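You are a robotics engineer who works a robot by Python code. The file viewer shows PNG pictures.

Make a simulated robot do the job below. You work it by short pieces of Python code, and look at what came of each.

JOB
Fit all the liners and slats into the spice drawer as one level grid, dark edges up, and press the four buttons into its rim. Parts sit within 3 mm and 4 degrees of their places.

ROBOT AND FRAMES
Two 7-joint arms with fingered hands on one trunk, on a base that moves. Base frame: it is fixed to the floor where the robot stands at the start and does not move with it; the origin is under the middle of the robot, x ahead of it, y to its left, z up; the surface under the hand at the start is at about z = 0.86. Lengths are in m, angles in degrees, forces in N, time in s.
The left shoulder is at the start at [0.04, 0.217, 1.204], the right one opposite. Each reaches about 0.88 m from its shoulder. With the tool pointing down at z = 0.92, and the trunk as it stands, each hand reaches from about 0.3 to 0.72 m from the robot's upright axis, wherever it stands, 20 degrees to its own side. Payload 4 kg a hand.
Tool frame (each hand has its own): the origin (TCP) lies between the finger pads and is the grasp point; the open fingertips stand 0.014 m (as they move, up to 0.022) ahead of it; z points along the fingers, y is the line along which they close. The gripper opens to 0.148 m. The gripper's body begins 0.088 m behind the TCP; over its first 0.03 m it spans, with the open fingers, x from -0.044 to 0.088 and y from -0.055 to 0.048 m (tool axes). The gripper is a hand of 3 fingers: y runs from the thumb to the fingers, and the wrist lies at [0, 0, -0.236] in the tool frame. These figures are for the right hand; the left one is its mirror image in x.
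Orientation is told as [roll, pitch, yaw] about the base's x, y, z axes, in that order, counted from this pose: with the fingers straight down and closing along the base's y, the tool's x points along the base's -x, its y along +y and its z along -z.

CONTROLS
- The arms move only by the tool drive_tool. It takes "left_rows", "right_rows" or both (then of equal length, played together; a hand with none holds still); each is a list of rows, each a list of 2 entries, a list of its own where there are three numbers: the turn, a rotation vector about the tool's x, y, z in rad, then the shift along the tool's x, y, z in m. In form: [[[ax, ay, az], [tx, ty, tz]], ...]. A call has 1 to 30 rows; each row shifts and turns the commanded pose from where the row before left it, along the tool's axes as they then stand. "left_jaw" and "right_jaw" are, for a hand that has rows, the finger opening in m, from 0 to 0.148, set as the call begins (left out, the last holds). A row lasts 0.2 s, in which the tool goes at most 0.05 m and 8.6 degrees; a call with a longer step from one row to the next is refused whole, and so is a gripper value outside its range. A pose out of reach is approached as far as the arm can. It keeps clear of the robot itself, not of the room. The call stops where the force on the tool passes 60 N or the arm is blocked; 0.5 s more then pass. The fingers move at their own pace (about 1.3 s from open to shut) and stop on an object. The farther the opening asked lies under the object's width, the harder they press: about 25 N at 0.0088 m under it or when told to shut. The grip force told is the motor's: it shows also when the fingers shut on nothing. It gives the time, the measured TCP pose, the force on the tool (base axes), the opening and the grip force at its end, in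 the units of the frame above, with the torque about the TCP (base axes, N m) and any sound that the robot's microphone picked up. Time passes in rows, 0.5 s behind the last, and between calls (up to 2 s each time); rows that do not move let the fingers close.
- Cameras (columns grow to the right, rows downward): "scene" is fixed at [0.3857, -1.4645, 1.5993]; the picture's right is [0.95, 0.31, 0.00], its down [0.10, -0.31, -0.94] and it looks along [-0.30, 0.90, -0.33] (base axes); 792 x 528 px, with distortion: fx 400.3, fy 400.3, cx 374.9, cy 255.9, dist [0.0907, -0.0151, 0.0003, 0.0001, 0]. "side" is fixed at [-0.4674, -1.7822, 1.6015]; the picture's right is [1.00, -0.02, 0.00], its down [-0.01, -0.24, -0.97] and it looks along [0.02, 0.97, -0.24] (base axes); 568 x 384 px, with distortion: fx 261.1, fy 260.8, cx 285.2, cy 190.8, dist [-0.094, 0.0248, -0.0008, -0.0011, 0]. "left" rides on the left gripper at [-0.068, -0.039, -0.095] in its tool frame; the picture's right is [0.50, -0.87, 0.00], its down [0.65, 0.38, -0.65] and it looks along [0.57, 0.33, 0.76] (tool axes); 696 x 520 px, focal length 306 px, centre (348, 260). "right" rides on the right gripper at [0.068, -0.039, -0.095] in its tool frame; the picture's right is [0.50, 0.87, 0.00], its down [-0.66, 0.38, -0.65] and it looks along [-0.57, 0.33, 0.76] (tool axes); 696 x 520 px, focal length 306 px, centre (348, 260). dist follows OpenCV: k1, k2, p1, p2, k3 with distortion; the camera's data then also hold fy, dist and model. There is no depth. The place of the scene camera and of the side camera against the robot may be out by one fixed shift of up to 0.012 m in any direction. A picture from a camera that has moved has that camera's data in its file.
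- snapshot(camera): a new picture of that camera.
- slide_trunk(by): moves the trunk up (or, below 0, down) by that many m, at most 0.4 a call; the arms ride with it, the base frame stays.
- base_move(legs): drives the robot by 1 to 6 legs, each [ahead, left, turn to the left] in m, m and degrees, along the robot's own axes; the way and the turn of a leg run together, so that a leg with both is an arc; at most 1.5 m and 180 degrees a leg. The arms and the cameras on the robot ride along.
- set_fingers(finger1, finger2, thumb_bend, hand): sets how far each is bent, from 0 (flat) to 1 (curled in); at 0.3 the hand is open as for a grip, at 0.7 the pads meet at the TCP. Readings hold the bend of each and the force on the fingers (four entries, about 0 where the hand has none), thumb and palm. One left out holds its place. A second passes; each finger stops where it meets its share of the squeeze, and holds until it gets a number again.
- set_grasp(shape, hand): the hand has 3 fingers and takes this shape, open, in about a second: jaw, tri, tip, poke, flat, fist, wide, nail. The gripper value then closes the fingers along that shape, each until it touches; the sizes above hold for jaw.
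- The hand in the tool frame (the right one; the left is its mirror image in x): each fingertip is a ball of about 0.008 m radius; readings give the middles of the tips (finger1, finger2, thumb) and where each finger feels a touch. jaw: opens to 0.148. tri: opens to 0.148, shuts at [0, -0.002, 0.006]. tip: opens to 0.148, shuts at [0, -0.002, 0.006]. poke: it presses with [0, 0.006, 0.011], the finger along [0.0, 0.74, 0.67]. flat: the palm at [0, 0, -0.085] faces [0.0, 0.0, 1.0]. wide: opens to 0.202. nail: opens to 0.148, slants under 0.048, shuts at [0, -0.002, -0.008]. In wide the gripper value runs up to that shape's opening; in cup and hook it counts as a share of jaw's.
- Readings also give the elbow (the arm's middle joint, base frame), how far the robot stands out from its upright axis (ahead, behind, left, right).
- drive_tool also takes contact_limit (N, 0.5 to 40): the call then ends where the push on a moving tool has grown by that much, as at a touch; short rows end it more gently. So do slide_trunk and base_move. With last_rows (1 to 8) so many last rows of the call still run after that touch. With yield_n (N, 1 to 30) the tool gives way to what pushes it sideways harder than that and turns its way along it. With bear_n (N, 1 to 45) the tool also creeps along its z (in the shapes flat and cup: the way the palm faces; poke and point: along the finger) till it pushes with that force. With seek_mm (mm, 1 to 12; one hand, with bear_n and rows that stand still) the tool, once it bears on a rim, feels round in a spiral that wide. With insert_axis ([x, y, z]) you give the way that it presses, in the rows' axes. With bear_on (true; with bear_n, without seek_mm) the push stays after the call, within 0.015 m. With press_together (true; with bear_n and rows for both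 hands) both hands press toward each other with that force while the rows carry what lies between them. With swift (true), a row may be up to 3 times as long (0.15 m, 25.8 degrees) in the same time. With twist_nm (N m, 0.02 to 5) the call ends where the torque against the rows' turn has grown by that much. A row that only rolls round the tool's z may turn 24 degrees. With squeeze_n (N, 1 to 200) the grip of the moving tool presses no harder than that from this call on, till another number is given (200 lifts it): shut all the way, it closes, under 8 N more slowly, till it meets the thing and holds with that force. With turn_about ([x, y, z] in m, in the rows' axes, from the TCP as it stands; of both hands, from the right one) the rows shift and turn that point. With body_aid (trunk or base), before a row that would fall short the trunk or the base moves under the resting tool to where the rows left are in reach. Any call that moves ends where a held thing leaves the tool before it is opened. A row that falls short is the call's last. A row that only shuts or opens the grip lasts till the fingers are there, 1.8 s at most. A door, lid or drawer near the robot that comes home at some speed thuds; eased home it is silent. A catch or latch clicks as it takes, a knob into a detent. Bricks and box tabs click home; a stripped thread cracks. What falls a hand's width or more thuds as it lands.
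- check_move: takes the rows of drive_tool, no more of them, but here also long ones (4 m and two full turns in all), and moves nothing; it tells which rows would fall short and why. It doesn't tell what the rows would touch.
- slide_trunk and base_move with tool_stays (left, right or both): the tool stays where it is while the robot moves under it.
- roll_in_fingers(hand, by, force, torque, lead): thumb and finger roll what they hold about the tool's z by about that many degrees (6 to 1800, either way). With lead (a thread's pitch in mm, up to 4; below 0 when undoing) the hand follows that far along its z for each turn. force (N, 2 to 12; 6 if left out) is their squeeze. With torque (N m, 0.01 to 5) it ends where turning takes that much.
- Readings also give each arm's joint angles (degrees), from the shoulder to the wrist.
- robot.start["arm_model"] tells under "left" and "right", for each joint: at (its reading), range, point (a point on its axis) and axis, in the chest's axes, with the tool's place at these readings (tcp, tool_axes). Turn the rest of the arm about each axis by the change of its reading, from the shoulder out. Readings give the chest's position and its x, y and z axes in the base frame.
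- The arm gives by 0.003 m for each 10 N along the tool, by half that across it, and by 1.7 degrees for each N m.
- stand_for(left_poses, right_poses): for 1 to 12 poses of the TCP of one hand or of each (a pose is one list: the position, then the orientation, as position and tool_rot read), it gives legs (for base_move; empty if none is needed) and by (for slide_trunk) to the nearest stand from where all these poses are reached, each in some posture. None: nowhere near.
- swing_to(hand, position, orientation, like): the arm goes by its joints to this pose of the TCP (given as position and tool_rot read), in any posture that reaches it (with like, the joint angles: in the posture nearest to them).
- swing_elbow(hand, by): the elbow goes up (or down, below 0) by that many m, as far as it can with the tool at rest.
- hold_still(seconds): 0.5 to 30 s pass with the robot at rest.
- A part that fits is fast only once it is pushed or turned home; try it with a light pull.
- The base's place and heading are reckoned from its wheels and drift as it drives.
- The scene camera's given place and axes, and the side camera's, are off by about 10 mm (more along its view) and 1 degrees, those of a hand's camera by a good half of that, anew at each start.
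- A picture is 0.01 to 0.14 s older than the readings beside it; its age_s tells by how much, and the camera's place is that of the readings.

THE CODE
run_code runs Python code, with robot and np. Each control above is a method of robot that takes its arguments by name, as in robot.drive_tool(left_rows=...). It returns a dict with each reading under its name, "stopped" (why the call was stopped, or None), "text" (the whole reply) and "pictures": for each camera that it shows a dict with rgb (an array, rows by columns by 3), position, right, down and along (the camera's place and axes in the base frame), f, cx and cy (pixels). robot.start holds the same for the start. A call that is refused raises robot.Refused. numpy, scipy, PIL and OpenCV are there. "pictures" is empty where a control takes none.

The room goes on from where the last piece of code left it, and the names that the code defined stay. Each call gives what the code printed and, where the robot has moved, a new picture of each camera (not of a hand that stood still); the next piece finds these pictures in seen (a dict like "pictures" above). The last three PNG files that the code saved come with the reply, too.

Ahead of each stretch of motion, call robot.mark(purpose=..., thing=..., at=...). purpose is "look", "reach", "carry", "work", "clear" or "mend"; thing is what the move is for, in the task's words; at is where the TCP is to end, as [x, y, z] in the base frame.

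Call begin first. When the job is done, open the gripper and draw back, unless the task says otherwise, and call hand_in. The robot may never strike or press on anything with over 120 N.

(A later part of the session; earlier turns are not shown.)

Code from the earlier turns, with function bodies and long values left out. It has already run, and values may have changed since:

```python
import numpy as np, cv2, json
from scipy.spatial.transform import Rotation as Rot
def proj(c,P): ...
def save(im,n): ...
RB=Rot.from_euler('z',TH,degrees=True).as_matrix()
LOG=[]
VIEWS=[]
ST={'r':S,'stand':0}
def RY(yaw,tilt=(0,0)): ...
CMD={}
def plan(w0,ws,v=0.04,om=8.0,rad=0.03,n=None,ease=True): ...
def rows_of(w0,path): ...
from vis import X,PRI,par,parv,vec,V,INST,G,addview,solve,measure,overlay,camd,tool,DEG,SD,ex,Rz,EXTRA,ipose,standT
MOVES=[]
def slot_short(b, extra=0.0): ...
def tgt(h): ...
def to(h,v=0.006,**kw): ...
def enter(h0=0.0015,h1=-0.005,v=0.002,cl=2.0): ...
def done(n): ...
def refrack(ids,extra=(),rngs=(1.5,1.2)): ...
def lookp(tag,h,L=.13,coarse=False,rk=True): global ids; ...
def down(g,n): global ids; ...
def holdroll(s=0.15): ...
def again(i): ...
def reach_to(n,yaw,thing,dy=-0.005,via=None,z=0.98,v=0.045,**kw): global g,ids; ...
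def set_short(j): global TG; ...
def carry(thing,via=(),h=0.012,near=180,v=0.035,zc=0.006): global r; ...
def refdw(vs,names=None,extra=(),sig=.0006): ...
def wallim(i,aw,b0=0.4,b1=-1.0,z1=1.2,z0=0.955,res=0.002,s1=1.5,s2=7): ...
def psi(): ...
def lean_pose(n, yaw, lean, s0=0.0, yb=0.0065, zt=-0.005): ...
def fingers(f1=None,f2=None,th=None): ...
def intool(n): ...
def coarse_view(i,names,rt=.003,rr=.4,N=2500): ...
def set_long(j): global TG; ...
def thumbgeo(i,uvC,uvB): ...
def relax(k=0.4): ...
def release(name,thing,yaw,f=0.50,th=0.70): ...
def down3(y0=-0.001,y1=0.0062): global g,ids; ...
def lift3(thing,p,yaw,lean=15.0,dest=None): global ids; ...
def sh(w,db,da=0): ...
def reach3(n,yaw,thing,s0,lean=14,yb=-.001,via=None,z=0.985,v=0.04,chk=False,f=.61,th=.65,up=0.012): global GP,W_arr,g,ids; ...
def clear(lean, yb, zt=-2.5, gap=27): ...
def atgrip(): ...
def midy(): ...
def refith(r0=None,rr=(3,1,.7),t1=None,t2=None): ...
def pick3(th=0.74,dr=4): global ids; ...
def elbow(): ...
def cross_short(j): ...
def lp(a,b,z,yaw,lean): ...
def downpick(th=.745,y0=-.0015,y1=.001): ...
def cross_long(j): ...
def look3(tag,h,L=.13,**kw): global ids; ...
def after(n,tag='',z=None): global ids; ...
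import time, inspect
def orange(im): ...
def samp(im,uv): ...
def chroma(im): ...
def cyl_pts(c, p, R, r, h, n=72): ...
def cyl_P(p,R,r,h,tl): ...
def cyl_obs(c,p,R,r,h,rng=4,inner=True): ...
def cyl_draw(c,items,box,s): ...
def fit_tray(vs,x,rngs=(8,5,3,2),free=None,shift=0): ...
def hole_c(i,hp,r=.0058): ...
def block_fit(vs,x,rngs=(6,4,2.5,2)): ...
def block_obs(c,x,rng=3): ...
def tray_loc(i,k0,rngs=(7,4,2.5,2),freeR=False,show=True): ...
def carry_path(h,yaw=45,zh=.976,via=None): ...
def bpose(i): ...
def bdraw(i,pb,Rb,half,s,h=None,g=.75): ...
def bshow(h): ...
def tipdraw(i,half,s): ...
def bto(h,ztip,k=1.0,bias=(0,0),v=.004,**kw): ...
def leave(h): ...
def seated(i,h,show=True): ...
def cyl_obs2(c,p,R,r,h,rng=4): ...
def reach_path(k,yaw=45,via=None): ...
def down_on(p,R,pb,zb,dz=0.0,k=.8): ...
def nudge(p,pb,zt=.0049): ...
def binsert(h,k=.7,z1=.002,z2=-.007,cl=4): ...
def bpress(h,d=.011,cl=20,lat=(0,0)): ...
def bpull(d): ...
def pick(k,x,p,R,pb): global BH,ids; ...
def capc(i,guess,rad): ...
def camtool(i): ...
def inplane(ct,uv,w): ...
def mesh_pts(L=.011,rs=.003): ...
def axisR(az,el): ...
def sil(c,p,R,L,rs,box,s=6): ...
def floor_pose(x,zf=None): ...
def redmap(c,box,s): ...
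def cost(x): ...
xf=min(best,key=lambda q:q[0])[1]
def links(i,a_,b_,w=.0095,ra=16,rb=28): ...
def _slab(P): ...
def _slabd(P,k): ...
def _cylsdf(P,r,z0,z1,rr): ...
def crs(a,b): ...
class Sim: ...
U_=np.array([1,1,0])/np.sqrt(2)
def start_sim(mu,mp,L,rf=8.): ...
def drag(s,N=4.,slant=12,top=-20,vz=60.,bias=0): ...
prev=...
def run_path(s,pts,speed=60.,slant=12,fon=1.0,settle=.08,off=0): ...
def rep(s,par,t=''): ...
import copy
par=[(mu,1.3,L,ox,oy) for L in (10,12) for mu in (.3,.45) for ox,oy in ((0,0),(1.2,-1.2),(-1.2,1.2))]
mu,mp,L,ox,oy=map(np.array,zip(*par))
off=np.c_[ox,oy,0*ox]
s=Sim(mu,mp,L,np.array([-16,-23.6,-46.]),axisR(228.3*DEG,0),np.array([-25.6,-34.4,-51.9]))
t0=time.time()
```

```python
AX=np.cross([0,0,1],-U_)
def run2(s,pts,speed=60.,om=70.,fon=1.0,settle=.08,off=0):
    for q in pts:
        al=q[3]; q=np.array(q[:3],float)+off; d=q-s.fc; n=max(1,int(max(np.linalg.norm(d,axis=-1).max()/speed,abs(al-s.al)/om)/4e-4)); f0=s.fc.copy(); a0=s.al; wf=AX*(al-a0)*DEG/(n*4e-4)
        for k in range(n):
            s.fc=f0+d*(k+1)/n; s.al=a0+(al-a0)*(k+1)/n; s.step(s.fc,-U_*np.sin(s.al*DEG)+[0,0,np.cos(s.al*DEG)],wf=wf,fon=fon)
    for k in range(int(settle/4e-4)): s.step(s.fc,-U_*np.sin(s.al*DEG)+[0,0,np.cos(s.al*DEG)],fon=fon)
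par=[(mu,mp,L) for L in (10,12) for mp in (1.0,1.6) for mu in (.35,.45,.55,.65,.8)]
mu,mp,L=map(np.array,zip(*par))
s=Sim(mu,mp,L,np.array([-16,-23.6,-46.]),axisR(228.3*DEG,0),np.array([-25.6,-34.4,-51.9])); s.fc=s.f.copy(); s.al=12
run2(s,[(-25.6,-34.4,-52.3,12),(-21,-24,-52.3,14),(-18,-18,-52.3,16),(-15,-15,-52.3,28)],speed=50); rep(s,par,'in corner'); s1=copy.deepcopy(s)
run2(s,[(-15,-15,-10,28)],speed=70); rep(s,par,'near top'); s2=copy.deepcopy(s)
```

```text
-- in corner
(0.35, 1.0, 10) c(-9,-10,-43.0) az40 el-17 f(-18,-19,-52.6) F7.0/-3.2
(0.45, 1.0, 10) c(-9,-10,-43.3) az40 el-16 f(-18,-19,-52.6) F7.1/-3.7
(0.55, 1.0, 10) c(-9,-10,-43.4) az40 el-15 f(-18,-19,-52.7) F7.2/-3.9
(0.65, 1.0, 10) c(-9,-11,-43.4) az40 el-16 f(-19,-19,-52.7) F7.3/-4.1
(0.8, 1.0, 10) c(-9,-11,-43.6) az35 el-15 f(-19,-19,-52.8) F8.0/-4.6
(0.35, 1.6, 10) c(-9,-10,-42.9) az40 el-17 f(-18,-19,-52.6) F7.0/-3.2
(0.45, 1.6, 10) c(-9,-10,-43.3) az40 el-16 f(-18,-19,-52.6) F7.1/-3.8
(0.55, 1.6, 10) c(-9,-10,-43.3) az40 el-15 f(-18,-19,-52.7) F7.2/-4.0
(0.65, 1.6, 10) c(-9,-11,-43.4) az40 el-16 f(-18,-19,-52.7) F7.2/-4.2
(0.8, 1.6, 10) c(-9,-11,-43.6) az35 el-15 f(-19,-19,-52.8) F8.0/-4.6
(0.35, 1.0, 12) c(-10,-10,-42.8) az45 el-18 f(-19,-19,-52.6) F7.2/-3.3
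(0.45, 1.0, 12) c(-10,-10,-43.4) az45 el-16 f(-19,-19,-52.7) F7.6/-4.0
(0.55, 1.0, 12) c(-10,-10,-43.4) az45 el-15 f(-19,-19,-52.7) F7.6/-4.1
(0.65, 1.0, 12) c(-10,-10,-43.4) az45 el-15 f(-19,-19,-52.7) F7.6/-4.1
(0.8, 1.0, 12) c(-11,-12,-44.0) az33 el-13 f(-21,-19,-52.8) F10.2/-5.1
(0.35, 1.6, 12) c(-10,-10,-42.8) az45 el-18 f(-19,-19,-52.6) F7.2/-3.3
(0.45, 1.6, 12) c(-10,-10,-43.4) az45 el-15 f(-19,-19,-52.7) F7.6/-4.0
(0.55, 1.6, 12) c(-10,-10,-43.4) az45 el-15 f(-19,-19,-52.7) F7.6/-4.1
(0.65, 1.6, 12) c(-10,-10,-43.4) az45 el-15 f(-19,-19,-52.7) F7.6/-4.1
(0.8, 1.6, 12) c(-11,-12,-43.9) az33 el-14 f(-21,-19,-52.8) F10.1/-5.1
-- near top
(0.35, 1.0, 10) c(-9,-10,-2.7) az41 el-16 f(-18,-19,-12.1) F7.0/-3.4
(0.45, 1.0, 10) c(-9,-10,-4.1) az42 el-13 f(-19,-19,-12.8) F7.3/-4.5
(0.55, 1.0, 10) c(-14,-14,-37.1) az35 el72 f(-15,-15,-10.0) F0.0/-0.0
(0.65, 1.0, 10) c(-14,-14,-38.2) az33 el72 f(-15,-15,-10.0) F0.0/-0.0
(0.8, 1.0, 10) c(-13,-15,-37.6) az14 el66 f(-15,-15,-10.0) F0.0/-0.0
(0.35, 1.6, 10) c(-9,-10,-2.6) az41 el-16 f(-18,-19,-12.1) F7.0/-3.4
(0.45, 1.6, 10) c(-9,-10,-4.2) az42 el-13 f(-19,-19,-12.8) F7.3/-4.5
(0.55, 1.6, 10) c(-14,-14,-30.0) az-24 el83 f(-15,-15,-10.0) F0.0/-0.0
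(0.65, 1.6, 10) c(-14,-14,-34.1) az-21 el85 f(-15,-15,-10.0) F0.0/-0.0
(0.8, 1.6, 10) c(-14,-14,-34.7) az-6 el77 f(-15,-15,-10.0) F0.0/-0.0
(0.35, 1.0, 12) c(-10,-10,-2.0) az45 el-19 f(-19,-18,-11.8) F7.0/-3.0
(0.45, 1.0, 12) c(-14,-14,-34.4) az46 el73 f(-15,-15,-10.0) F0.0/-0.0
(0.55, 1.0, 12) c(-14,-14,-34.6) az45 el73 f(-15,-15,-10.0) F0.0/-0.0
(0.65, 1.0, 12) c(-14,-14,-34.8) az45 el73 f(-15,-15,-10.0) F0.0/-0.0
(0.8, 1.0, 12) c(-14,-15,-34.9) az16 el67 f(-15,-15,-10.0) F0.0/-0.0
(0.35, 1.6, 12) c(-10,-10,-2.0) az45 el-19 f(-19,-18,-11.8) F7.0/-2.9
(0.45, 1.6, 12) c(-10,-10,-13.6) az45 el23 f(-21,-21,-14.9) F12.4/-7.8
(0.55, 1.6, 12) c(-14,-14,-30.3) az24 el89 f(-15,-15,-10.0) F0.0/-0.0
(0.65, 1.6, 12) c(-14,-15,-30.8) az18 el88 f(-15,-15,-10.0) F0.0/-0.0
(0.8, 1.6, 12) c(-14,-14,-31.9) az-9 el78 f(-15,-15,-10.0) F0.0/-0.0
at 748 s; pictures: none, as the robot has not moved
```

```python
par=[(mu,1.3,L,oz) for L in (10,12) for mu in (.25,.4) for oz in (-1.5,0,1.5,3)]
mu,mp,L,oz=map(np.array,zip(*par)); off=np.c_[0*oz,0*oz,oz]
s=Sim(mu,mp,L,np.array([-16,-23.6,-46.]),axisR(228.3*DEG,0),np.array([-25.6,-34.4,-51.9])); s.fc=s.f.copy(); s.al=12
run2(s,[(-25.6,-34.4,-52.3,12),(-21,-24,-52.3,14),(-18,-18,-52.3,18),(-17.5,-17.5,-52.3,20)],speed=60)
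run2(s,[(-17.5,-17.5,-12,20)],speed=80); rep(s,par,'near top'); s2=copy.deepcopy(s)
run2(s,[(-17.5,-17.5,-5,20)],speed=40,off=off); rep(s,par,'-5'); s3=copy.deepcopy(s)
run2(s,[(-13,-20,-4.5,20)],speed=25,off=off); rep(s,par,'flat'); s4=copy.deepcopy(s)
run2(s,[(-13,-20,-6.5,20),(-24,-20,-6.5,20)],speed=25,off=off,settle=.5); rep(s,par,'released')
```

```text
-- near top
(0.25, 1.3, 10, -1.5) c(-9,-11,-4.0) az41 el-15 f(-19,-19,-12.8) F3.8/-1.2
(0.25, 1.3, 10, 0) c(-9,-11,-4.0) az41 el-15 f(-19,-19,-12.8) F3.8/-1.2
(0.25, 1.3, 10, 1.5) c(-9,-11,-4.0) az41 el-15 f(-19,-19,-12.8) F3.8/-1.2
(0.25, 1.3, 10, 3) c(-9,-11,-4.0) az41 el-15 f(-19,-19,-12.8) F3.8/-1.2
(0.4, 1.3, 10, -1.5) c(-9,-10,-5.2) az42 el-12 f(-19,-19,-13.3) F3.9/-2.1
(0.4, 1.3, 10, 0) c(-9,-10,-5.2) az42 el-12 f(-19,-19,-13.3) F3.9/-2.1
(0.4, 1.3, 10, 1.5) c(-9,-10,-5.2) az42 el-12 f(-19,-19,-13.3) F3.9/-2.1
(0.4, 1.3, 10, 3) c(-9,-10,-5.2) az42 el-12 f(-19,-19,-13.3) F3.9/-2.1
(0.25, 1.3, 12, -1.5) c(-10,-10,-3.8) az45 el-17 f(-20,-19,-12.8) F3.9/-1.3
(0.25, 1.3, 12, 0) c(-10,-10,-3.8) az45 el-17 f(-20,-19,-12.8) F3.9/-1.3
(0.25, 1.3, 12, 1.5) c(-10,-10,-3.8) az45 el-17 f(-20,-19,-12.8) F3.9/-1.3
(0.25, 1.3, 12, 3) c(-10,-10,-3.8) az45 el-17 f(-20,-19,-12.8) F3.9/-1.3
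(0.4, 1.3, 12, -1.5) c(-10,-10,-12.7) az45 el20 f(-22,-21,-14.8) F8.1/-4.6
(0.4, 1.3, 12, 0) c(-10,-10,-12.7) az45 el20 f(-22,-21,-14.8) F8.1/-4.6
(0.4, 1.3, 12, 1.5) c(-10,-10,-12.7) az45 el20 f(-22,-21,-14.8) F8.1/-4.6
(0.4, 1.3, 12, 3) c(-10,-10,-12.7) az45 el20 f(-22,-21,-14.8) F8.1/-4.6
-- -5
(0.25, 1.3, 10, -1.5) c(-9,-11,1.4) az40 el-15 f(-19,-20,-7.3) F3.7/-1.3
(0.25, 1.3, 10, 0) c(-9,-11,2.9) az39 el-15 f(-19,-20,-5.8) F3.7/-1.3
(0.25, 1.3, 10, 1.5) c(-9,-11,4.7) az38 el-14 f(-19,-19,-4.0) F3.6/-0.7
(0.25, 1.3, 10, 3) c(-5,-12,7.5) az12 el-17 f(-18,-17,-2.0) F0.1/-0.0
(0.4, 1.3, 10, -1.5) c(-9,-10,0.1) az41 el-11 f(-19,-20,-7.9) F3.9/-2.2
(0.4, 1.3, 10, 0) c(-9,-10,1.5) az41 el-11 f(-19,-20,-6.4) F3.9/-2.2
(0.4, 1.3, 10, 1.5) c(-9,-10,2.8) az41 el-8 f(-19,-20,-4.8) F4.1/-2.1
(0.4, 1.3, 10, 3) c(-8,-10,4.2) az39 el-3 f(-20,-19,-2.8) F4.1/-1.3
(0.25, 1.3, 12, -1.5) c(-10,-10,1.3) az44 el-15 f(-20,-19,-7.3) F3.8/-1.4
(0.25, 1.3, 12, 0) c(-10,-10,2.8) az44 el-15 f(-19,-19,-5.8) F3.8/-1.3
(0.25, 1.3, 12, 1.5) c(-9,-10,4.3) az43 el-13 f(-19,-19,-4.2) F3.7/-1.1
(0.25, 1.3, 12, 3) c(-9,-10,6.9) az40 el-15 f(-19,-19,-2.0) F3.0/-0.0
(0.4, 1.3, 12, -1.5) c(-10,-10,-7.3) az45 el20 f(-22,-22,-9.4) F8.2/-4.6
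(0.4, 1.3, 12, 0) c(-10,-10,-5.8) az45 el20 f(-22,-22,-7.9) F8.2/-4.6
(0.4, 1.3, 12, 1.5) c(-10,-10,-4.3) az45 el20 f(-22,-22,-6.4) F8.2/-4.6
(0.4, 1.3, 12, 3) c(-10,-10,-1.9) az45 el22 f(-22,-21,-4.0) F8.2/-3.2
-- flat
(0.25, 1.3, 10, -1.5) c(-0,-15,2.9) az2 el-2 f(-15,-19,-5.2) F3.0/2.0
(0.25, 1.3, 10, 0) c(0,-15,3.0) az0 el-0 f(-15,-20,-4.2) F3.3/0.4
(0.25, 1.3, 10, 1.5) c(-0,-15,4.3) az1 el-1 f(-15,-20,-3.1) F3.3/-0.1
(0.25, 1.3, 10, 3) c(0,-15,5.8) az0 el0 f(-15,-19,-1.6) F3.3/-0.2
(0.4, 1.3, 10, -1.5) c(-9,-10,0.3) az41 el-12 f(-19,-20,-7.7) F7.8/-2.7
(0.4, 1.3, 10, 0) c(-9,-10,2.0) az41 el-11 f(-18,-20,-6.0) F7.6/-2.4
(0.4, 1.3, 10, 1.5) c(-9,-10,3.5) az40 el-10 f(-18,-20,-4.3) F7.5/-2.1
(0.4, 1.3, 10, 3) c(-8,-10,4.4) az39 el-3 f(-18,-20,-2.5) F7.6/-1.7
(0.25, 1.3, 12, -1.5) c(-9,-10,1.9) az43 el-15 f(-19,-20,-6.8) F7.8/-1.3
(0.25, 1.3, 12, 0) c(-9,-10,3.4) az43 el-15 f(-19,-20,-5.3) F7.8/-1.2
(0.25, 1.3, 12, 1.5) c(-9,-10,4.7) az43 el-12 f(-18,-20,-3.6) F7.6/-1.0
(0.25, 1.3, 12, 3) c(-8,-10,7.2) az39 el-12 f(-18,-19,-1.4) F6.9/0.2
(0.4, 1.3, 12, -1.5) c(-10,-10,-7.2) az46 el20 f(-20,-22,-9.1) F10.9/-4.9
(0.4, 1.3, 12, 0) c(-10,-10,-5.7) az46 el20 f(-20,-22,-7.6) F10.9/-4.9
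(0.4, 1.3, 12, 1.5) c(-10,-10,-3.0) az46 el20 f(-20,-22,-5.3) F10.7/-3.7
(0.4, 1.3, 12, 3) c(-10,-10,-1.7) az46 el22 f(-21,-22,-3.6) F11.1/-3.3
-- released
(0.25, 1.3, 10, -1.5) c(-7,-16,-0.6) az7 el-30 f(-24,-20,-8.0) F0.0/-0.0
(0.25, 1.3, 10, 0) c(-7,-16,-0.2) az4 el-29 f(-24,-20,-6.5) F0.0/-0.0
(0.25, 1.3, 10, 1.5) c(-6,-16,0.6) az0 el-25 f(-24,-20,-5.0) F0.0/-0.0
(0.25, 1.3, 10, 3) c(-3,-16,2.5) az-0 el-11 f(-24,-20,-3.5) F0.0/-0.0
(0.4, 1.3, 10, -1.5) c(-9,-10,-15.2) az41 el-9 f(-24,-20,-8.0) F0.0/-0.0
(0.4, 1.3, 10, 0) c(-9,-11,-12.5) az41 el-10 f(-24,-20,-6.5) F0.0/-0.0
(0.4, 1.3, 10, 1.5) c(-9,-11,-10.8) az41 el-11 f(-24,-20,-5.0) F0.0/-0.0
(0.4, 1.3, 10, 3) c(-9,-11,-7.2) az40 el-13 f(-24,-20,-3.5) F0.0/-0.0
(0.25, 1.3, 12, -1.5) c(-10,-10,-9.9) az44 el-10 f(-24,-20,-8.0) F0.0/-0.0
(0.25, 1.3, 12, 0) c(-10,-10,-8.4) az44 el-10 f(-24,-20,-6.5) F0.0/-0.0
(0.25, 1.3, 12, 1.5) c(-10,-10,-6.5) az44 el-12 f(-24,-20,-5.0) F0.0/-0.0
(0.25, 1.3, 12, 3) c(-10,-11,-1.6) az40 el-22 f(-24,-20,-3.5) F0.0/-0.0
(0.4, 1.3, 12, -1.5) c(-10,-10,-6.3) az44 el15 f(-24,-20,-8.1) F0.4/-0.2
(0.4, 1.3, 12, 0) c(-10,-10,-4.8) az44 el15 f(-24,-20,-6.6) F0.4/-0.2
(0.4, 1.3, 12, 1.5) c(-10,-10,-2.7) az44 el16 f(-24,-21,-5.2) F0.7/-0.3
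(0.4, 1.3, 12, 3) c(-10,-10,-2.1) az45 el18 f(-24,-20,-3.6) F0.7/-0.2
at 748 s; pictures: none, as the robot has not moved
```

```python
save(np.hstack([V[24]['rgb'],V[172]['rgb']]),'a.png'); print(VIEWS[24]['tips'],VIEWS[172]['tips'])
c=camd(502); box=np.array([232,28,296,96])
def mesh_pts(L=.011,rs=.003,T=.008):
    th=np.arange(48)*np.pi/24; ring=np.c_[np.cos(th),np.sin(th),0*th]
    disc=np.vstack([ring*.0133,ring*.014+[0,0,-.0007],ring*.014+[0,0,-T+.0007],ring*.0133+[0,0,-T]])
    stem=np.vstack([ring*rs+[0,0,-T],ring*rs+[0,0,-T-L+.001],ring*(rs-.001)+[0,0,-T-L]])
    return disc,stem
im=c['rgb'].astype(np.float32); p,R=floor_pose(xf); n=R[:,2]
t=np.arange(-.025,.004,.0005)
for lat,up in ((0,0.002),(.008,.0115),(-.008,.0115)):
    P=p+t[:,None]*n+lat*R[:,0]+up*R[:,1]; q=samp(im,proj(c,P)); print(lat,' '.join('%.1f:%d'%(a*1e3,100*(b[0]-b[1])/(b[1]+8)) for a,b in zip(t,q)))
```

```text
[[ 0.0946  0.055  -0.0108]
 [-0.0937  0.0554 -0.0103]
 [-0.0005 -0.1066 -0.0091]] [[ 0.0936  0.0538 -0.0111]
 [-0.0939  0.0554 -0.0112]
 [ 0.     -0.109  -0.0137]]
0 -25.0:15 -24.5:15 -24.0:15 -23.5:14 -23.0:14 -22.5:15 -22.0:15 -21.5:12 -21.0:10 -20.5:10 -20.0:11 -19.5:12 -19.0:20 -18.5:33 -18.0:34 -17.5:33 -17.0:33 -16.5:32 -16.0:31 -15.5:28 -15.0:30 -14.5:30 -14.0:29 -13.5:28 -13.0:28 -12.5:27 -12.0:26 -11.5:27 -11.0:26 -10.5:27 -10.0:29 -9.5:31 -9.0:31 -8.5:30 -8.0:29 -7.5:28 -7.0:26 -6.5:25 -6.0:25 -5.5:24 -5.0:22 -4.5:21 -4.0:21 -3.5:20 -3.0:20 -2.5:20 -2.0:20 -1.5:21 -1.0:21 -0.5:23 0.0:26 0.5:30 1.0:29 1.5:25 2.0:20 2.5:14 3.0:12 3.5:12
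0.008 -25.0:28 -24.5:25 -24.0:24 -23.5:23 -23.0:21 -22.5:20 -22.0:20 -21.5:19 -21.0:18 -20.5:19 -20.0:18 -19.5:18 -19.0:20 -18.5:20 -18.0:18 -17.5:18 -17.0:16 -16.5:14 -16.0:12 -15.5:13 -15.0:12 -14.5:11 -14.0:11 -13.5:10 -13.0:9 -12.5:8 -12.0:10 -11.5:10 -11.0:11 -10.5:10 -10.0:10 -9.5:11 -9.0:10 -8.5:11 -8.0:17 -7.5:27 -7.0:31 -6.5:32 -6.0:33 -5.5:32 -5.0:29 -4.5:29 -4.0:29 -3.5:30 -3.0:29 -2.5:28 -2.0:27 -1.5:27 -1.0:26 -0.5:26 0.0:28 0.5:29 1.0:30 1.5:28 2.0:25 2.5:22 3.0:18 3.5:15
-0.008 -25.0:13 -24.5:13 -24.0:13 -23.5:13 -23.0:13 -22.5:13 -22.0:13 -21.5:13 -21.0:12 -20.5:13 -20.0:13 -19.5:14 -19.0:14 -18.5:13 -18.0:12 -17.5:12 -17.0:13 -16.5:12 -16.0:13 -15.5:13 -15.0:14 -14.5:14 -14.0:14 -13.5:13 -13.0:14 -12.5:14 -12.0:15 -11.5:15 -11.0:15 -10.5:16 -10.0:15 -9.5:15 -9.0:16 -8.5:17 -8.0:25 -7.5:35 -7.0:34 -6.5:33 -6.0:35 -5.5:39 -5.0:40 -4.5:37 -4.0:35 -3.5:33 -3.0:34 -2.5:35 -2.0:37 -1.5:38 -1.0:37 -0.5:35 0.0:34 0.5:31 1.0:25 1.5:16 2.0:12 2.5:10 3.0:10 3.5:11
at 748 s; pictures: a.png
```

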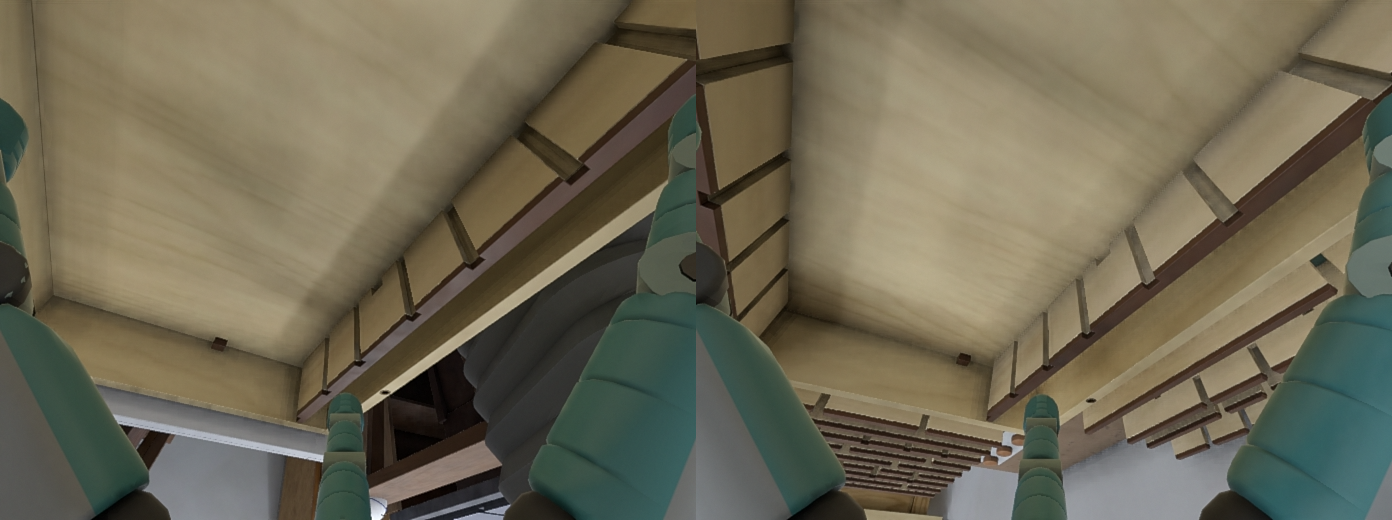

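```python
class Sim2(Sim):
    T=9.0
    def __init__(s,*a,**k):
        Sim.__init__(s,*a,**k); s.z0[:,:4]=s.T-3.3-.5
    def step(s,fc,fdir,wf=0,dt=4e-4,fon=1.0):
        B=s.B; u0=np.linspace(0,1,9); P0=s.pts(np.broadcast_to(u0,(B,11,9))); PP=[];NN=[];DD=[]
        for k in range(3):
            u=u0[_slabd(P0,k).argmin(-1)]
            for h in (1/24,1/144):
                U=np.clip(u[...,None]+h*np.arange(-3,4),0,1); P=s.pts(U); j=_slabd(P,k).argmin(-1)[...,None]; u=np.take_along_axis(U,j,-1)[...,0]
            P=np.take_along_axis(P,j[...,None],2)[:,:,0]; d,n=_slab(P); d=d[k]; n=n[k]
            PP.append(P-n*s.rr[:,None]); NN.append(n); DD.append(s.rr-d)
        T=np.r_[0,np.arange(4,34,1.5)]; C=s.f[:,None]+T[:,None]*np.reshape(fdir,(-1,1,3)); Cb=(C-s.p[:,None])@s.R; fp=[];fn=[];fd=[]
        for d,n in (_cylsdf(Cb,14,-3.3,s.T-3.3,.5),_cylsdf(Cb,3,-3.3-s.L[:,None],-3.3,.5)):
            n=n@s.R.transpose(0,2,1); j=1+d[:,1:].argmin(1); ar=np.arange(B)
            for jj in (0*j,j): fp.append(C[ar,jj]-n[ar,jj]*d[ar,jj,None]); fn.append(-n[ar,jj]); fd.append((s.rf-d[ar,jj])*fon)
        P=np.concatenate(PP+[np.stack(fp,1)],1); N=np.concatenate(NN+[np.stack(fn,1)],1); D=np.concatenate(DD+[np.stack(fd,1)],1)
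        kk=np.r_[[15.]*33,[5.]*4]; mu=np.c_[np.tile(s.mu[:,None],(1,33)),np.tile(s.mp[:,None],(1,4))]
        r=P-s.p[:,None]; vr=s.v[:,None]+crs(s.w[:,None],r); vr[:,33:]-=s.fv[:,None]+crs(np.reshape(wf*np.ones(3),(-1,1,3)),P[:,33:]-s.f[:,None]); vn=(vr*N).sum(-1)
        Fn=np.clip(kk*D-kk*4e-4*vn,0,None)*(D>0); br=s.br-(vr-vn[...,None]*N)*dt*kk[:,None]; br-=(br*N).sum(-1,keepdims=True)*N
        m_=np.linalg.norm(br,axis=-1)+1e-12; br*=np.minimum(1,mu*Fn/m_)[...,None]; s.br=br; F=Fn[...,None]*N+br
        s.tw=np.clip(s.tw-(s.w[:,None]*N[:,33:]).sum(-1)*dt*100,-2*Fn[:,33:],2*Fn[:,33:])
        m=6e-5; s.v+=dt*((F.sum(1)+[0,0,-s.g])/m-25*s.v); s.w+=dt*((crs(r,F).sum(1)+(s.tw[...,None]*N[:,33:]).sum(1))/(m*110)-25*s.w)
        s.p+=dt*s.v; s.R=Rot.from_rotvec(s.w*dt).as_matrix()@s.R; s.F=-F[:,33:].sum(1)
        d,n=_slab(s.f); Fw=sum(np.clip(s.rf-d[k],0,None)[:,None]*5*n[k] for k in range(3))
        s.fv+=dt*((s.F+Fw+s.kf*(fc-s.f))/m-300*s.fv); s.f+=dt*s.fv; s.t+=dt
Sim2.g=.15
uz=lambda u,z,al: (u/np.sqrt(2),u/np.sqrt(2),z,al)
def brief(s):
    n=s.R[:,:,2]; c=s.p-3.3*n
    return ['u%.0f v%.0f z%.0f el%.0f F%.0f'%(c[k]@U_,(c[k,0]-c[k,1])/1.414,c[k,2],np.degrees(np.arctan2(n[k,2],-n[k]@U_)),np.linalg.norm(s.F[k])) for k in range(s.B)]
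def table(par,cols):
    for k,q in enumerate(par): print(q,' | '.join('%-24s'%c[k] for c in cols))
par=[(mu,mp,L) for L in (10.5,11.5) for mp in (1.0,1.6) for mu in (.25,.35,.45,.55)]
mu,mp,L=map(np.array,zip(*par))
s=Sim2(mu,mp,L,np.array([-16,-23.6,-46.]),axisR(228.3*DEG,0),np.array([-26.3,-35.2,-51.9])); s.fc=s.f.copy(); s.al=10
run2(s,[(-26.3,-35.2,-52.3,10),(-22,-25,-52.3,12),(-19,-19,-52.3,16),uz(-25.5,-52.3,20)],speed=60); cols=[brief(s)]
run2(s,[uz(-25.5,-16,20)],speed=80); cols.append(brief(s)); s2=copy.deepcopy(s)
run2(s,[uz(-26,-9,20)],speed=60); cols.append(brief(s))
run2(s,[uz(-28,-6,-5)],speed=60); cols.append(brief(s))
run2(s,[uz(-27,-1,-25)],speed=60); cols.append(brief(s))
table(par,cols)
```

```text
(0.25, 1.0, 10.5) u-14 v1 z-43 el-14 F4    | u-14 v1 z-8 el-14 F4     | u-14 v1 z-1 el-15 F4     | u-14 v0 z-2 el5 F4       | u-14 v0 z-3 el25 F6     
(0.35, 1.0, 10.5) u-14 v0 z-44 el-12 F5    | u-14 v0 z-9 el-11 F5     | u-14 v0 z-2 el-11 F4     | u-14 v0 z-2 el5 F4       | u-14 v0 z-2 el25 F6     
(0.45, 1.0, 10.5) u-14 v0 z-44 el-10 F5    | u-14 v0 z-10 el-8 F5     | u-14 v0 z-3 el-8 F5      | u-14 v0 z-3 el5 F4       | u-14 v0 z-3 el25 F6     
(0.55, 1.0, 10.5) u-14 v0 z-44 el-10 F5    | u-19 v0 z-50 el52 F0     | u-20 v0 z-51 el46 F0     | u-20 v0 z-51 el46 F0     | u-20 v0 z-51 el46 F0    
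(0.25, 1.6, 10.5) u-14 v1 z-43 el-15 F4    | u-14 v1 z-8 el-15 F4     | u-14 v1 z-0 el-15 F4     | u-14 v0 z-2 el5 F4       | u-14 v0 z-3 el25 F6     
(0.35, 1.6, 10.5) u-14 v0 z-44 el-12 F5    | u-14 v0 z-9 el-12 F5     | u-14 v0 z-1 el-12 F4     | u-14 v0 z-2 el5 F4       | u-14 v0 z-2 el25 F6     
(0.45, 1.6, 10.5) u-14 v0 z-44 el-10 F5    | u-14 v0 z-10 el-7 F6     | u-14 v0 z-2 el-9 F5      | u-14 v0 z-2 el5 F4       | u-14 v0 z-2 el25 F6     
(0.55, 1.6, 10.5) u-14 v0 z-44 el-10 F5    | u-20 v0 z-44 el72 F0     | u-21 v-0 z-49 el68 F0    | u-25 v-0 z-51 el46 F0    | u-25 v-0 z-51 el46 F0   
(0.25, 1.0, 11.5) u-14 v-0 z-43 el-15 F4   | u-14 v-0 z-8 el-15 F4    | u-14 v-0 z-1 el-14 F4    | u-14 v-0 z1 el-2 F6      | u-13 v-0 z3 el15 F11    
(0.35, 1.0, 11.5) u-14 v0 z-44 el-13 F5    | u-14 v0 z-15 el15 F9     | u-14 v0 z-8 el15 F8      | u-14 v0 z-7 el15 F5      | u-15 v0 z-6 el28 F6     
(0.45, 1.0, 11.5) u-14 v0 z-44 el-10 F5    | u-18 v-0 z-47 el55 F0    | u-20 v0 z-50 el44 F0     | u-20 v0 z-50 el44 F0     | u-20 v0 z-50 el44 F0    
(0.55, 1.0, 11.5) u-14 v0 z-44 el-10 F5    | u-18 v0 z-48 el54 F0     | u-20 v0 z-50 el44 F0     | u-20 v0 z-50 el44 F0     | u-20 v0 z-50 el44 F0    
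(0.25, 1.6, 11.5) u-14 v-0 z-43 el-15 F4   | u-14 v-0 z-8 el-15 F4    | u-14 v-0 z-1 el-15 F4    | u-14 v-0 z1 el-2 F6      | u-13 v-0 z3 el15 F11    
(0.35, 1.6, 11.5) u-14 v0 z-43 el-13 F5    | u-14 v0 z-15 el15 F9     | u-14 v0 z-8 el15 F8      | u-14 v0 z-7 el15 F5      | u-15 v0 z-6 el28 F6     
(0.45, 1.6, 11.5) u-14 v0 z-44 el-10 F5    | u-14 v0 z-16 el17 F9     | u-14 v0 z-9 el16 F9      | u-14 v0 z-9 el23 F6      | u-16 v0 z-8 el36 F7     
(0.55, 1.6, 11.5) u-14 v0 z-44 el-9 F5     | u-20 v-0 z-41 el72 F0    | u-21 v0 z-48 el70 F0     | u-26 v0 z-50 el44 F0     | u-26 v0 z-50 el44 F0
at 748 s; pictures: none, as the robot has not moved
```

```python
def take(s,idx):
    t=copy.deepcopy(s); idx=np.array(idx); t.B=len(idx)
    for k in ('mu','mp','L','p','R','v','w','f','fv','z0','dz','br','tw','F','fc'): setattr(t,k,getattr(s,k)[idx].copy())
    return t
sel=[0,1,2,5,6,8,9,13,14]; offs=[(0,0,0),(0,0,2),(0,0,-2),(1.5,1.5,0),(-.7,-2.2,0)]
idx=[k for k in sel for o in offs]; off=np.array(offs*len(sel),float); par2=[par[k]+o for k in sel for o in offs]
s=take(s2,idx); cols=[]
run2(s,[uz(-26,-11,15),uz(-28,-6,-10),uz(-26,1,-30)],speed=70,om=120,off=off,settle=.03); cols.append(brief(s)); s3=copy.deepcopy(s)
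run2(s,[uz(-23,7,-30)],speed=50,off=off,settle=.03); cols.append(brief(s))
run2(s,[uz(-17,12,-30)],speed=50,off=off,settle=.03); cols.append(brief(s))
run2(s,[uz(-9,14,-30)],speed=50,off=off,settle=.03); cols.append(brief(s))
run2(s,[uz(-9,24,-30)],speed=50,off=off,settle=.25); cols.append(brief(s))
table(par2,cols)
```

```text
(0.25, 1.0, 10.5, 0, 0, 0) u-15 v0 z-4 el30 F7      | u-11 v0 z2 el42 F6       | u-6 v0 z1 el80 F5        | u-4 v0 z-0 el90 F5       | u-4 v0 z-0 el90 F0      
(0.25, 1.0, 10.5, 0, 0, 2) u-14 v0 z-2 el33 F6      | u-10 v0 z2 el51 F4       | u-5 v0 z1 el84 F3        | u-4 v0 z-0 el90 F2       | u-4 v0 z-0 el90 F0      
(0.25, 1.0, 10.5, 0, 0, -2) u-15 v0 z-6 el30 F7      | u-16 v0 z-5 el46 F8      | u-9 v0 z2 el64 F7        | u-4 v0 z-0 el90 F7       | u-4 v-0 z-0 el90 F0     
(0.25, 1.0, 10.5, 1.5, 1.5, 0) u-15 v0 z-4 el30 F10     | u-10 v0 z2 el49 F8       | u-5 v-0 z0 el87 F6       | u-4 v0 z-0 el90 F5       | u-4 v-0 z-0 el90 F0     
(0.25, 1.0, 10.5, -0.7, -2.2, 0) u-15 v1 z-4 el30 F5      | u-13 v1 z1 el43 F4       | u-7 v0 z2 el72 F4        | u-4 v0 z-0 el90 F5       | u-4 v-0 z-0 el90 F0     
(0.35, 1.0, 10.5, 0, 0, 0) u-15 v0 z-5 el30 F7      | u-14 v1 z-0 el47 F7      | u-7 v1 z1 el77 F5        | u-4 v0 z-0 el90 F5       | u-4 v-0 z-0 el90 F0     
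(0.35, 1.0, 10.5, 0, 0, 2) u-15 v0 z-3 el35 F7      | u-10 v0 z2 el52 F4       | u-5 v0 z1 el84 F3        | u-4 v0 z-0 el90 F2       | u-4 v-0 z-0 el90 F0     
(0.35, 1.0, 10.5, 0, 0, -2) u-15 v0 z-7 el30 F7      | u-16 v0 z-5 el46 F8      | u-14 v1 z-0 el78 F8      | u-5 v0 z-0 el90 F6       | u-4 v0 z-0 el90 F0      
(0.35, 1.0, 10.5, 1.5, 1.5, 0) u-15 v0 z-6 el32 F10     | u-16 v0 z-3 el56 F9      | u-8 v1 z0 el84 F6        | u-4 v0 z-0 el90 F5       | u-4 v-0 z-0 el90 F0     
(0.35, 1.0, 10.5, -0.7, -2.2, 0) u-15 v1 z-4 el30 F5      | u-14 v1 z-0 el49 F6      | u-7 v0 z1 el73 F4        | u-4 v0 z-0 el90 F5       | u-4 v0 z-0 el90 F0      
(0.45, 1.0, 10.5, 0, 0, 0) u-16 v0 z-7 el36 F6      | u-17 v0 z-5 el53 F6      | u-19 v0 z-1 el84 F7      | u-9 v0 z-0 el90 F4       | u-7 v0 z-0 el90 F0      
(0.45, 1.0, 10.5, 0, 0, 2) u-16 v0 z-6 el38 F6      | u-18 v0 z-4 el62 F5      | u-14 v0 z-0 el87 F4      | u-6 v0 z-0 el90 F1       | u-6 v0 z-0 el90 F0      
(0.45, 1.0, 10.5, 0, 0, -2) u-15 v0 z-8 el33 F7      | u-17 v0 z-7 el49 F7      | u-19 v0 z-4 el77 F7      | u-14 v5 z-2 el78 F6      | u-17 v3 z-16 el49 F0    
(0.45, 1.0, 10.5, 1.5, 1.5, 0) u-16 v0 z-7 el37 F9      | u-18 v0 z-5 el56 F8      | u-15 v5 z-4 el71 F2      | u-14 v6 z0 el88 F5       | u-17 v3 z-16 el49 F0    
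(0.45, 1.0, 10.5, -0.7, -2.2, 0) u-16 v0 z-7 el34 F4      | u-17 v0 z-5 el51 F4      | u-18 v1 z-1 el78 F5      | u-9 v0 z-0 el90 F4       | u-8 v0 z-0 el90 F0      
(0.35, 1.6, 10.5, 0, 0, 0) u-15 v0 z-4 el30 F7      | u-12 v1 z1 el46 F6       | u-6 v0 z1 el79 F5        | u-4 v0 z-0 el90 F7       | u-4 v0 z-0 el90 F0      
(0.35, 1.6, 10.5, 0, 0, 2) u-14 v0 z-2 el33 F7      | u-10 v0 z2 el51 F4       | u-5 v0 z1 el84 F3        | u-4 v0 z-0 el90 F2       | u-4 v0 z-0 el90 F0      
(0.35, 1.6, 10.5, 0, 0, -2) u-15 v0 z-6 el30 F7      | u-17 v0 z-4 el52 F11     | u-7 v-0 z1 el74 F7       | u-4 v-0 z-0 el90 F9      | u-4 v0 z-0 el90 F0      
(0.35, 1.6, 10.5, 1.5, 1.5, 0) u-15 v0 z-5 el31 F10     | u-11 v-0 z2 el48 F8      | u-5 v-0 z0 el86 F6       | u-4 v0 z-0 el90 F7       | u-4 v0 z-0 el90 F0      
(0.35, 1.6, 10.5, -0.7, -2.2, 0) u-15 v1 z-4 el30 F5      | u-14 v1 z-0 el50 F6      | u-7 v0 z1 el73 F5        | u-4 v0 z-0 el90 F7       | u-4 v-0 z-0 el90 F0     
(0.45, 1.6, 10.5, 0, 0, 0) u-16 v0 z-7 el39 F8      | u-18 v0 z-4 el62 F10     | u-7 v0 z1 el78 F5        | u-4 v-0 z-0 el90 F7      | u-4 v0 z-0 el90 F0      
(0.45, 1.6, 10.5, 0, 0, 2) u-16 v0 z-5 el42 F8      | u-11 v1 z2 el54 F5       | u-5 v0 z1 el84 F3        | u-4 v0 z-0 el90 F2       | u-4 v-0 z-0 el90 F0     
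(0.45, 1.6, 10.5, 0, 0, -2) u-15 v0 z-8 el34 F8      | u-17 v0 z-6 el56 F10     | u-14 v5 z-3 el74 F7      | u-13 v6 z0 el86 F10      | u-15 v5 z-4 el69 F0     
(0.45, 1.6, 10.5, 1.5, 1.5, 0) u-16 v0 z-7 el39 F11     | u-18 v0 z-4 el63 F12     | u-6 v-0 z0 el86 F6       | u-4 v-0 z-0 el90 F7      | u-4 v-0 z-0 el90 F0     
(0.45, 1.6, 10.5, -0.7, -2.2, 0) u-16 v0 z-6 el37 F6      | u-13 v1 z1 el46 F5       | u-8 v1 z1 el75 F5        | u-4 v0 z-0 el90 F7       | u-4 v-0 z-0 el90 F0     
(0.25, 1.0, 11.5, 0, 0, 0) u-15 v-0 z-4 el30 F7     | u-11 v-0 z2 el46 F6      | u-6 v0 z1 el80 F5        | u-4 v0 z-0 el90 F5       | u-4 v-0 z-0 el90 F0     
(0.25, 1.0, 11.5, 0, 0, 2) u-14 v0 z-2 el33 F6      | u-10 v-0 z2 el54 F5      | u-5 v-0 z1 el84 F3       | u-4 v0 z-0 el90 F2       | u-4 v-0 z-0 el90 F0     
(0.25, 1.0, 11.5, 0, 0, -2) u-15 v-0 z-6 el30 F7     | u-16 v-0 z-4 el45 F9     | u-8 v0 z1 el69 F7        | u-4 v-0 z-0 el90 F7      | u-4 v0 z-0 el90 F0      
(0.25, 1.0, 11.5, 1.5, 1.5, 0) u-14 v-0 z-3 el30 F9     | u-11 v-0 z2 el51 F8      | u-5 v-0 z0 el87 F6       | u-4 v-0 z-0 el90 F5      | u-4 v0 z-0 el90 F0      
(0.25, 1.0, 11.5, -0.7, -2.2, 0) u-15 v0 z-4 el30 F5      | u-12 v0 z1 el43 F4       | u-7 v0 z1 el73 F4        | u-4 v0 z-0 el90 F5       | u-4 v-0 z-0 el90 F0     
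(0.35, 1.0, 11.5, 0, 0, 0) u-16 v0 z-7 el37 F6      | u-17 v0 z-6 el54 F5      | u-20 v-0 z-5 el86 F0     | u-21 v0 z-22 el86 F0     | u-20 v0 z-48 el88 F0    
(0.35, 1.0, 11.5, 0, 0, 2) u-16 v0 z-5 el38 F6      | u-18 v-0 z-3 el63 F6     | u-11 v0 z0 el82 F3       | u-4 v0 z-0 el90 F2       | u-4 v-0 z-0 el90 F0     
(0.35, 1.0, 11.5, 0, 0, -2) u-16 v0 z-9 el37 F6      | u-17 v0 z-8 el54 F5      | u-21 v0 z-9 el90 F0      | u-22 v1 z-27 el92 F0     | u-22 v-0 z-48 el91 F0   
(0.35, 1.0, 11.5, 1.5, 1.5, 0) u-16 v0 z-9 el41 F7      | u-18 v0 z-7 el62 F6      | u-22 v1 z-13 el95 F0     | u-22 v1 z-32 el96 F0     | u-22 v0 z-48 el96 F0    
(0.35, 1.0, 11.5, -0.7, -2.2, 0) u-16 v-0 z-8 el36 F3     | u-17 v-0 z-6 el52 F3     | u-20 v-0 z-6 el84 F0     | u-20 v-0 z-22 el82 F0    | u-20 v-0 z-48 el83 F0   
(0.35, 1.6, 11.5, 0, 0, 0) u-16 v0 z-7 el40 F8      | u-18 v0 z-5 el62 F9      | u-9 v0 z1 el79 F5        | u-4 v0 z-0 el90 F6       | u-4 v-0 z-0 el90 F0     
(0.35, 1.6, 11.5, 0, 0, 2) u-16 v0 z-5 el41 F8      | u-10 v0 z2 el53 F5       | u-5 v0 z1 el84 F3        | u-4 v0 z-0 el90 F2       | u-4 v0 z-0 el90 F0      
(0.35, 1.6, 11.5, 0, 0, -2) u-16 v0 z-9 el40 F8      | u-18 v0 z-7 el61 F9      | u-20 v-0 z-6 el99 F1     | u-20 v0 z-21 el85 F0     | u-20 v0 z-48 el86 F0    
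(0.35, 1.6, 11.5, 1.5, 1.5, 0) u-16 v0 z-8 el45 F10     | u-18 v0 z-5 el69 F10     | u-21 v1 z-7 el91 F0      | u-21 v1 z-25 el84 F0     | u-21 v1 z-48 el85 F0    
(0.35, 1.6, 11.5, -0.7, -2.2, 0) u-16 v0 z-6 el36 F5      | u-12 v1 z1 el46 F5       | u-7 v0 z1 el74 F4        | u-4 v0 z-0 el90 F7       | u-4 v-0 z-0 el90 F0     
(0.45, 1.6, 11.5, 0, 0, 0) u-17 v0 z-9 el52 F7      | u-19 v0 z-6 el72 F6      | u-20 v0 z-5 el103 F0     | u-20 v0 z-20 el86 F0     | u-20 v0 z-48 el88 F0    
(0.45, 1.6, 11.5, 0, 0, 2) u-17 v0 z-7 el52 F7      | u-19 v0 z-4 el72 F6      | u-19 v-0 z-3 el108 F0    | u-20 v0 z-18 el86 F0     | u-20 v0 z-48 el87 F0    
(0.45, 1.6, 11.5, 0, 0, -2) u-17 v0 z-11 el52 F7     | u-19 v0 z-8 el72 F6      | u-20 v0 z-6 el98 F0      | u-20 v-0 z-22 el84 F0    | u-20 v0 z-48 el85 F0    
(0.45, 1.6, 11.5, 1.5, 1.5, 0) u-18 v0 z-10 el59 F8     | u-19 v0 z-7 el81 F6      | u-20 v0 z-9 el89 F0      | u-20 v0 z-28 el84 F0     | u-20 v-0 z-48 el85 F0   
(0.45, 1.6, 11.5, -0.7, -2.2, 0) u-17 v0 z-8 el45 F5      | u-18 v0 z-6 el64 F6      | u-19 v-0 z-2 el89 F6     | u-20 v0 z-13 el88 F0     | u-21 v1 z-48 el88 F0
at 748 s; pictures: none, as the robot has not moved
```

```python
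print(np.array(robot.start['arm_model']['right']['range']).tolist(), np.array(robot.start['arm_model']['left']['range']).tolist())
print(ST['r']['right_joint angles'],ST['r']['left_joint angles'],ST['r']['left_elbow'],CMD)
```

```text
[[-66.0, 170.0], [-23.0, 147.0], [-147.0, 147.0], [2.0, 144.0], [-164.0, 164.0], [-164.0, 164.0], [-172.0, 172.0]] [[-66.0, 170.0], [-23.0, 147.0], [-147.0, 147.0], [2.0, 144.0], [-164.0, 164.0], [-164.0, 164.0], [-172.0, 172.0]]
[85.1, 42.9, -77.1, 121.6, -132.1, 124.7, 89.8] [101.1, 43.2, -75.0, 109.0, -127.1, 138.2, 43.4] [0.0606, 0.6824, 1.2755] {'right': array([ 0.    ,  0.0051,  1.0042, 64.2944,  0.0023, -0.0752]), 'left': array([ -0.1688,   0.3588,   1.1301, 145.9293,  -0.1489,  -0.2073])}
at 748 s; pictures: none, as the robot has not moved
```

```python
ZT=.9355; CN=np.array([.0677,-.0634]); PHI=-45.
def uvw(u,v,z,phi=PHI):
    f=phi*DEG; return np.r_[CN+1e-3*(u*np.array([np.cos(f),np.sin(f)])+v*np.array([-np.sin(f),np.cos(f)])),ZT+1e-3*z]
def fpose(ball,th,tip,near,phi=PHI):
    tip=np.array(tip,float); e=RY(0)@np.r_[-tip[:2],0]; yaw=phi-np.degrees(np.arctan2(e[1],e[0])); yaw+=360*np.round((near-yaw)/360)
    t=th*np.array([np.sin(phi*DEG),-np.cos(phi*DEG)]); return np.r_[ball-RY(yaw,t)@tip,yaw,t]
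def chk(h,ws):
    P=plan(CMD[h],ws,.15,25,.02,ease=False); k=int(np.ceil(len(P)/30)); P=P[::-1][::k][::-1]
    r=robot.check_move(**{h+'_rows':rows_of(CMD[h],P)}); print(len(P),'|',' '.join(l for l in r['text'].split('\n') if 'fingertips' not in l)[:420])
c30=np.cos(30*DEG)
for h,name,e in (('right','f1',(c30,.5)),('right','th',(0,-1)),('right','f2',(-c30,.5))):
    for r_,z_,th,tl in ((.082,.006,26,2),(.109,-.012,60,14)):
        tip=np.r_[r_*np.array(e),z_]; near={'f1':0,'th':200,'f2':100}[name]
        ws=[fpose(uvw(-42,-6,25),th-8,tip,near),fpose(uvw(-42,-6,-52),th-8,tip,near),fpose(uvw(-26,0,-52),th,tip,near),fpose(uvw(-26,0,-12),th,tip,near),fpose(uvw(-26,0,0),tl,tip,near)]
        print(h,name,r_,ws[2].round(3)); chk(h,ws)
```

```text
right f1 0.082 [  0.1    -0.095   0.925 -15.    -18.385 -18.385]
5 | every row is in reach
right f1 0.109 [  0.095  -0.091   0.972 -15.    -42.426 -42.426]
7 | every row is in reach
right th 0.082 [  0.1    -0.095   0.925 225.    -18.385 -18.385]
9 | every row is in reach
right th 0.109 [  0.095  -0.091   0.972 225.    -42.426 -42.426]
10 | every row is in reach
right f2 0.082 [  0.1    -0.095   0.925 105.    -18.385 -18.385]
4 | every row is in reach
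right f2 0.109 [  0.095  -0.091   0.972 105.    -42.426 -42.426]
6 | every row is in reach
at 748 s; pictures: scene, right, side
```

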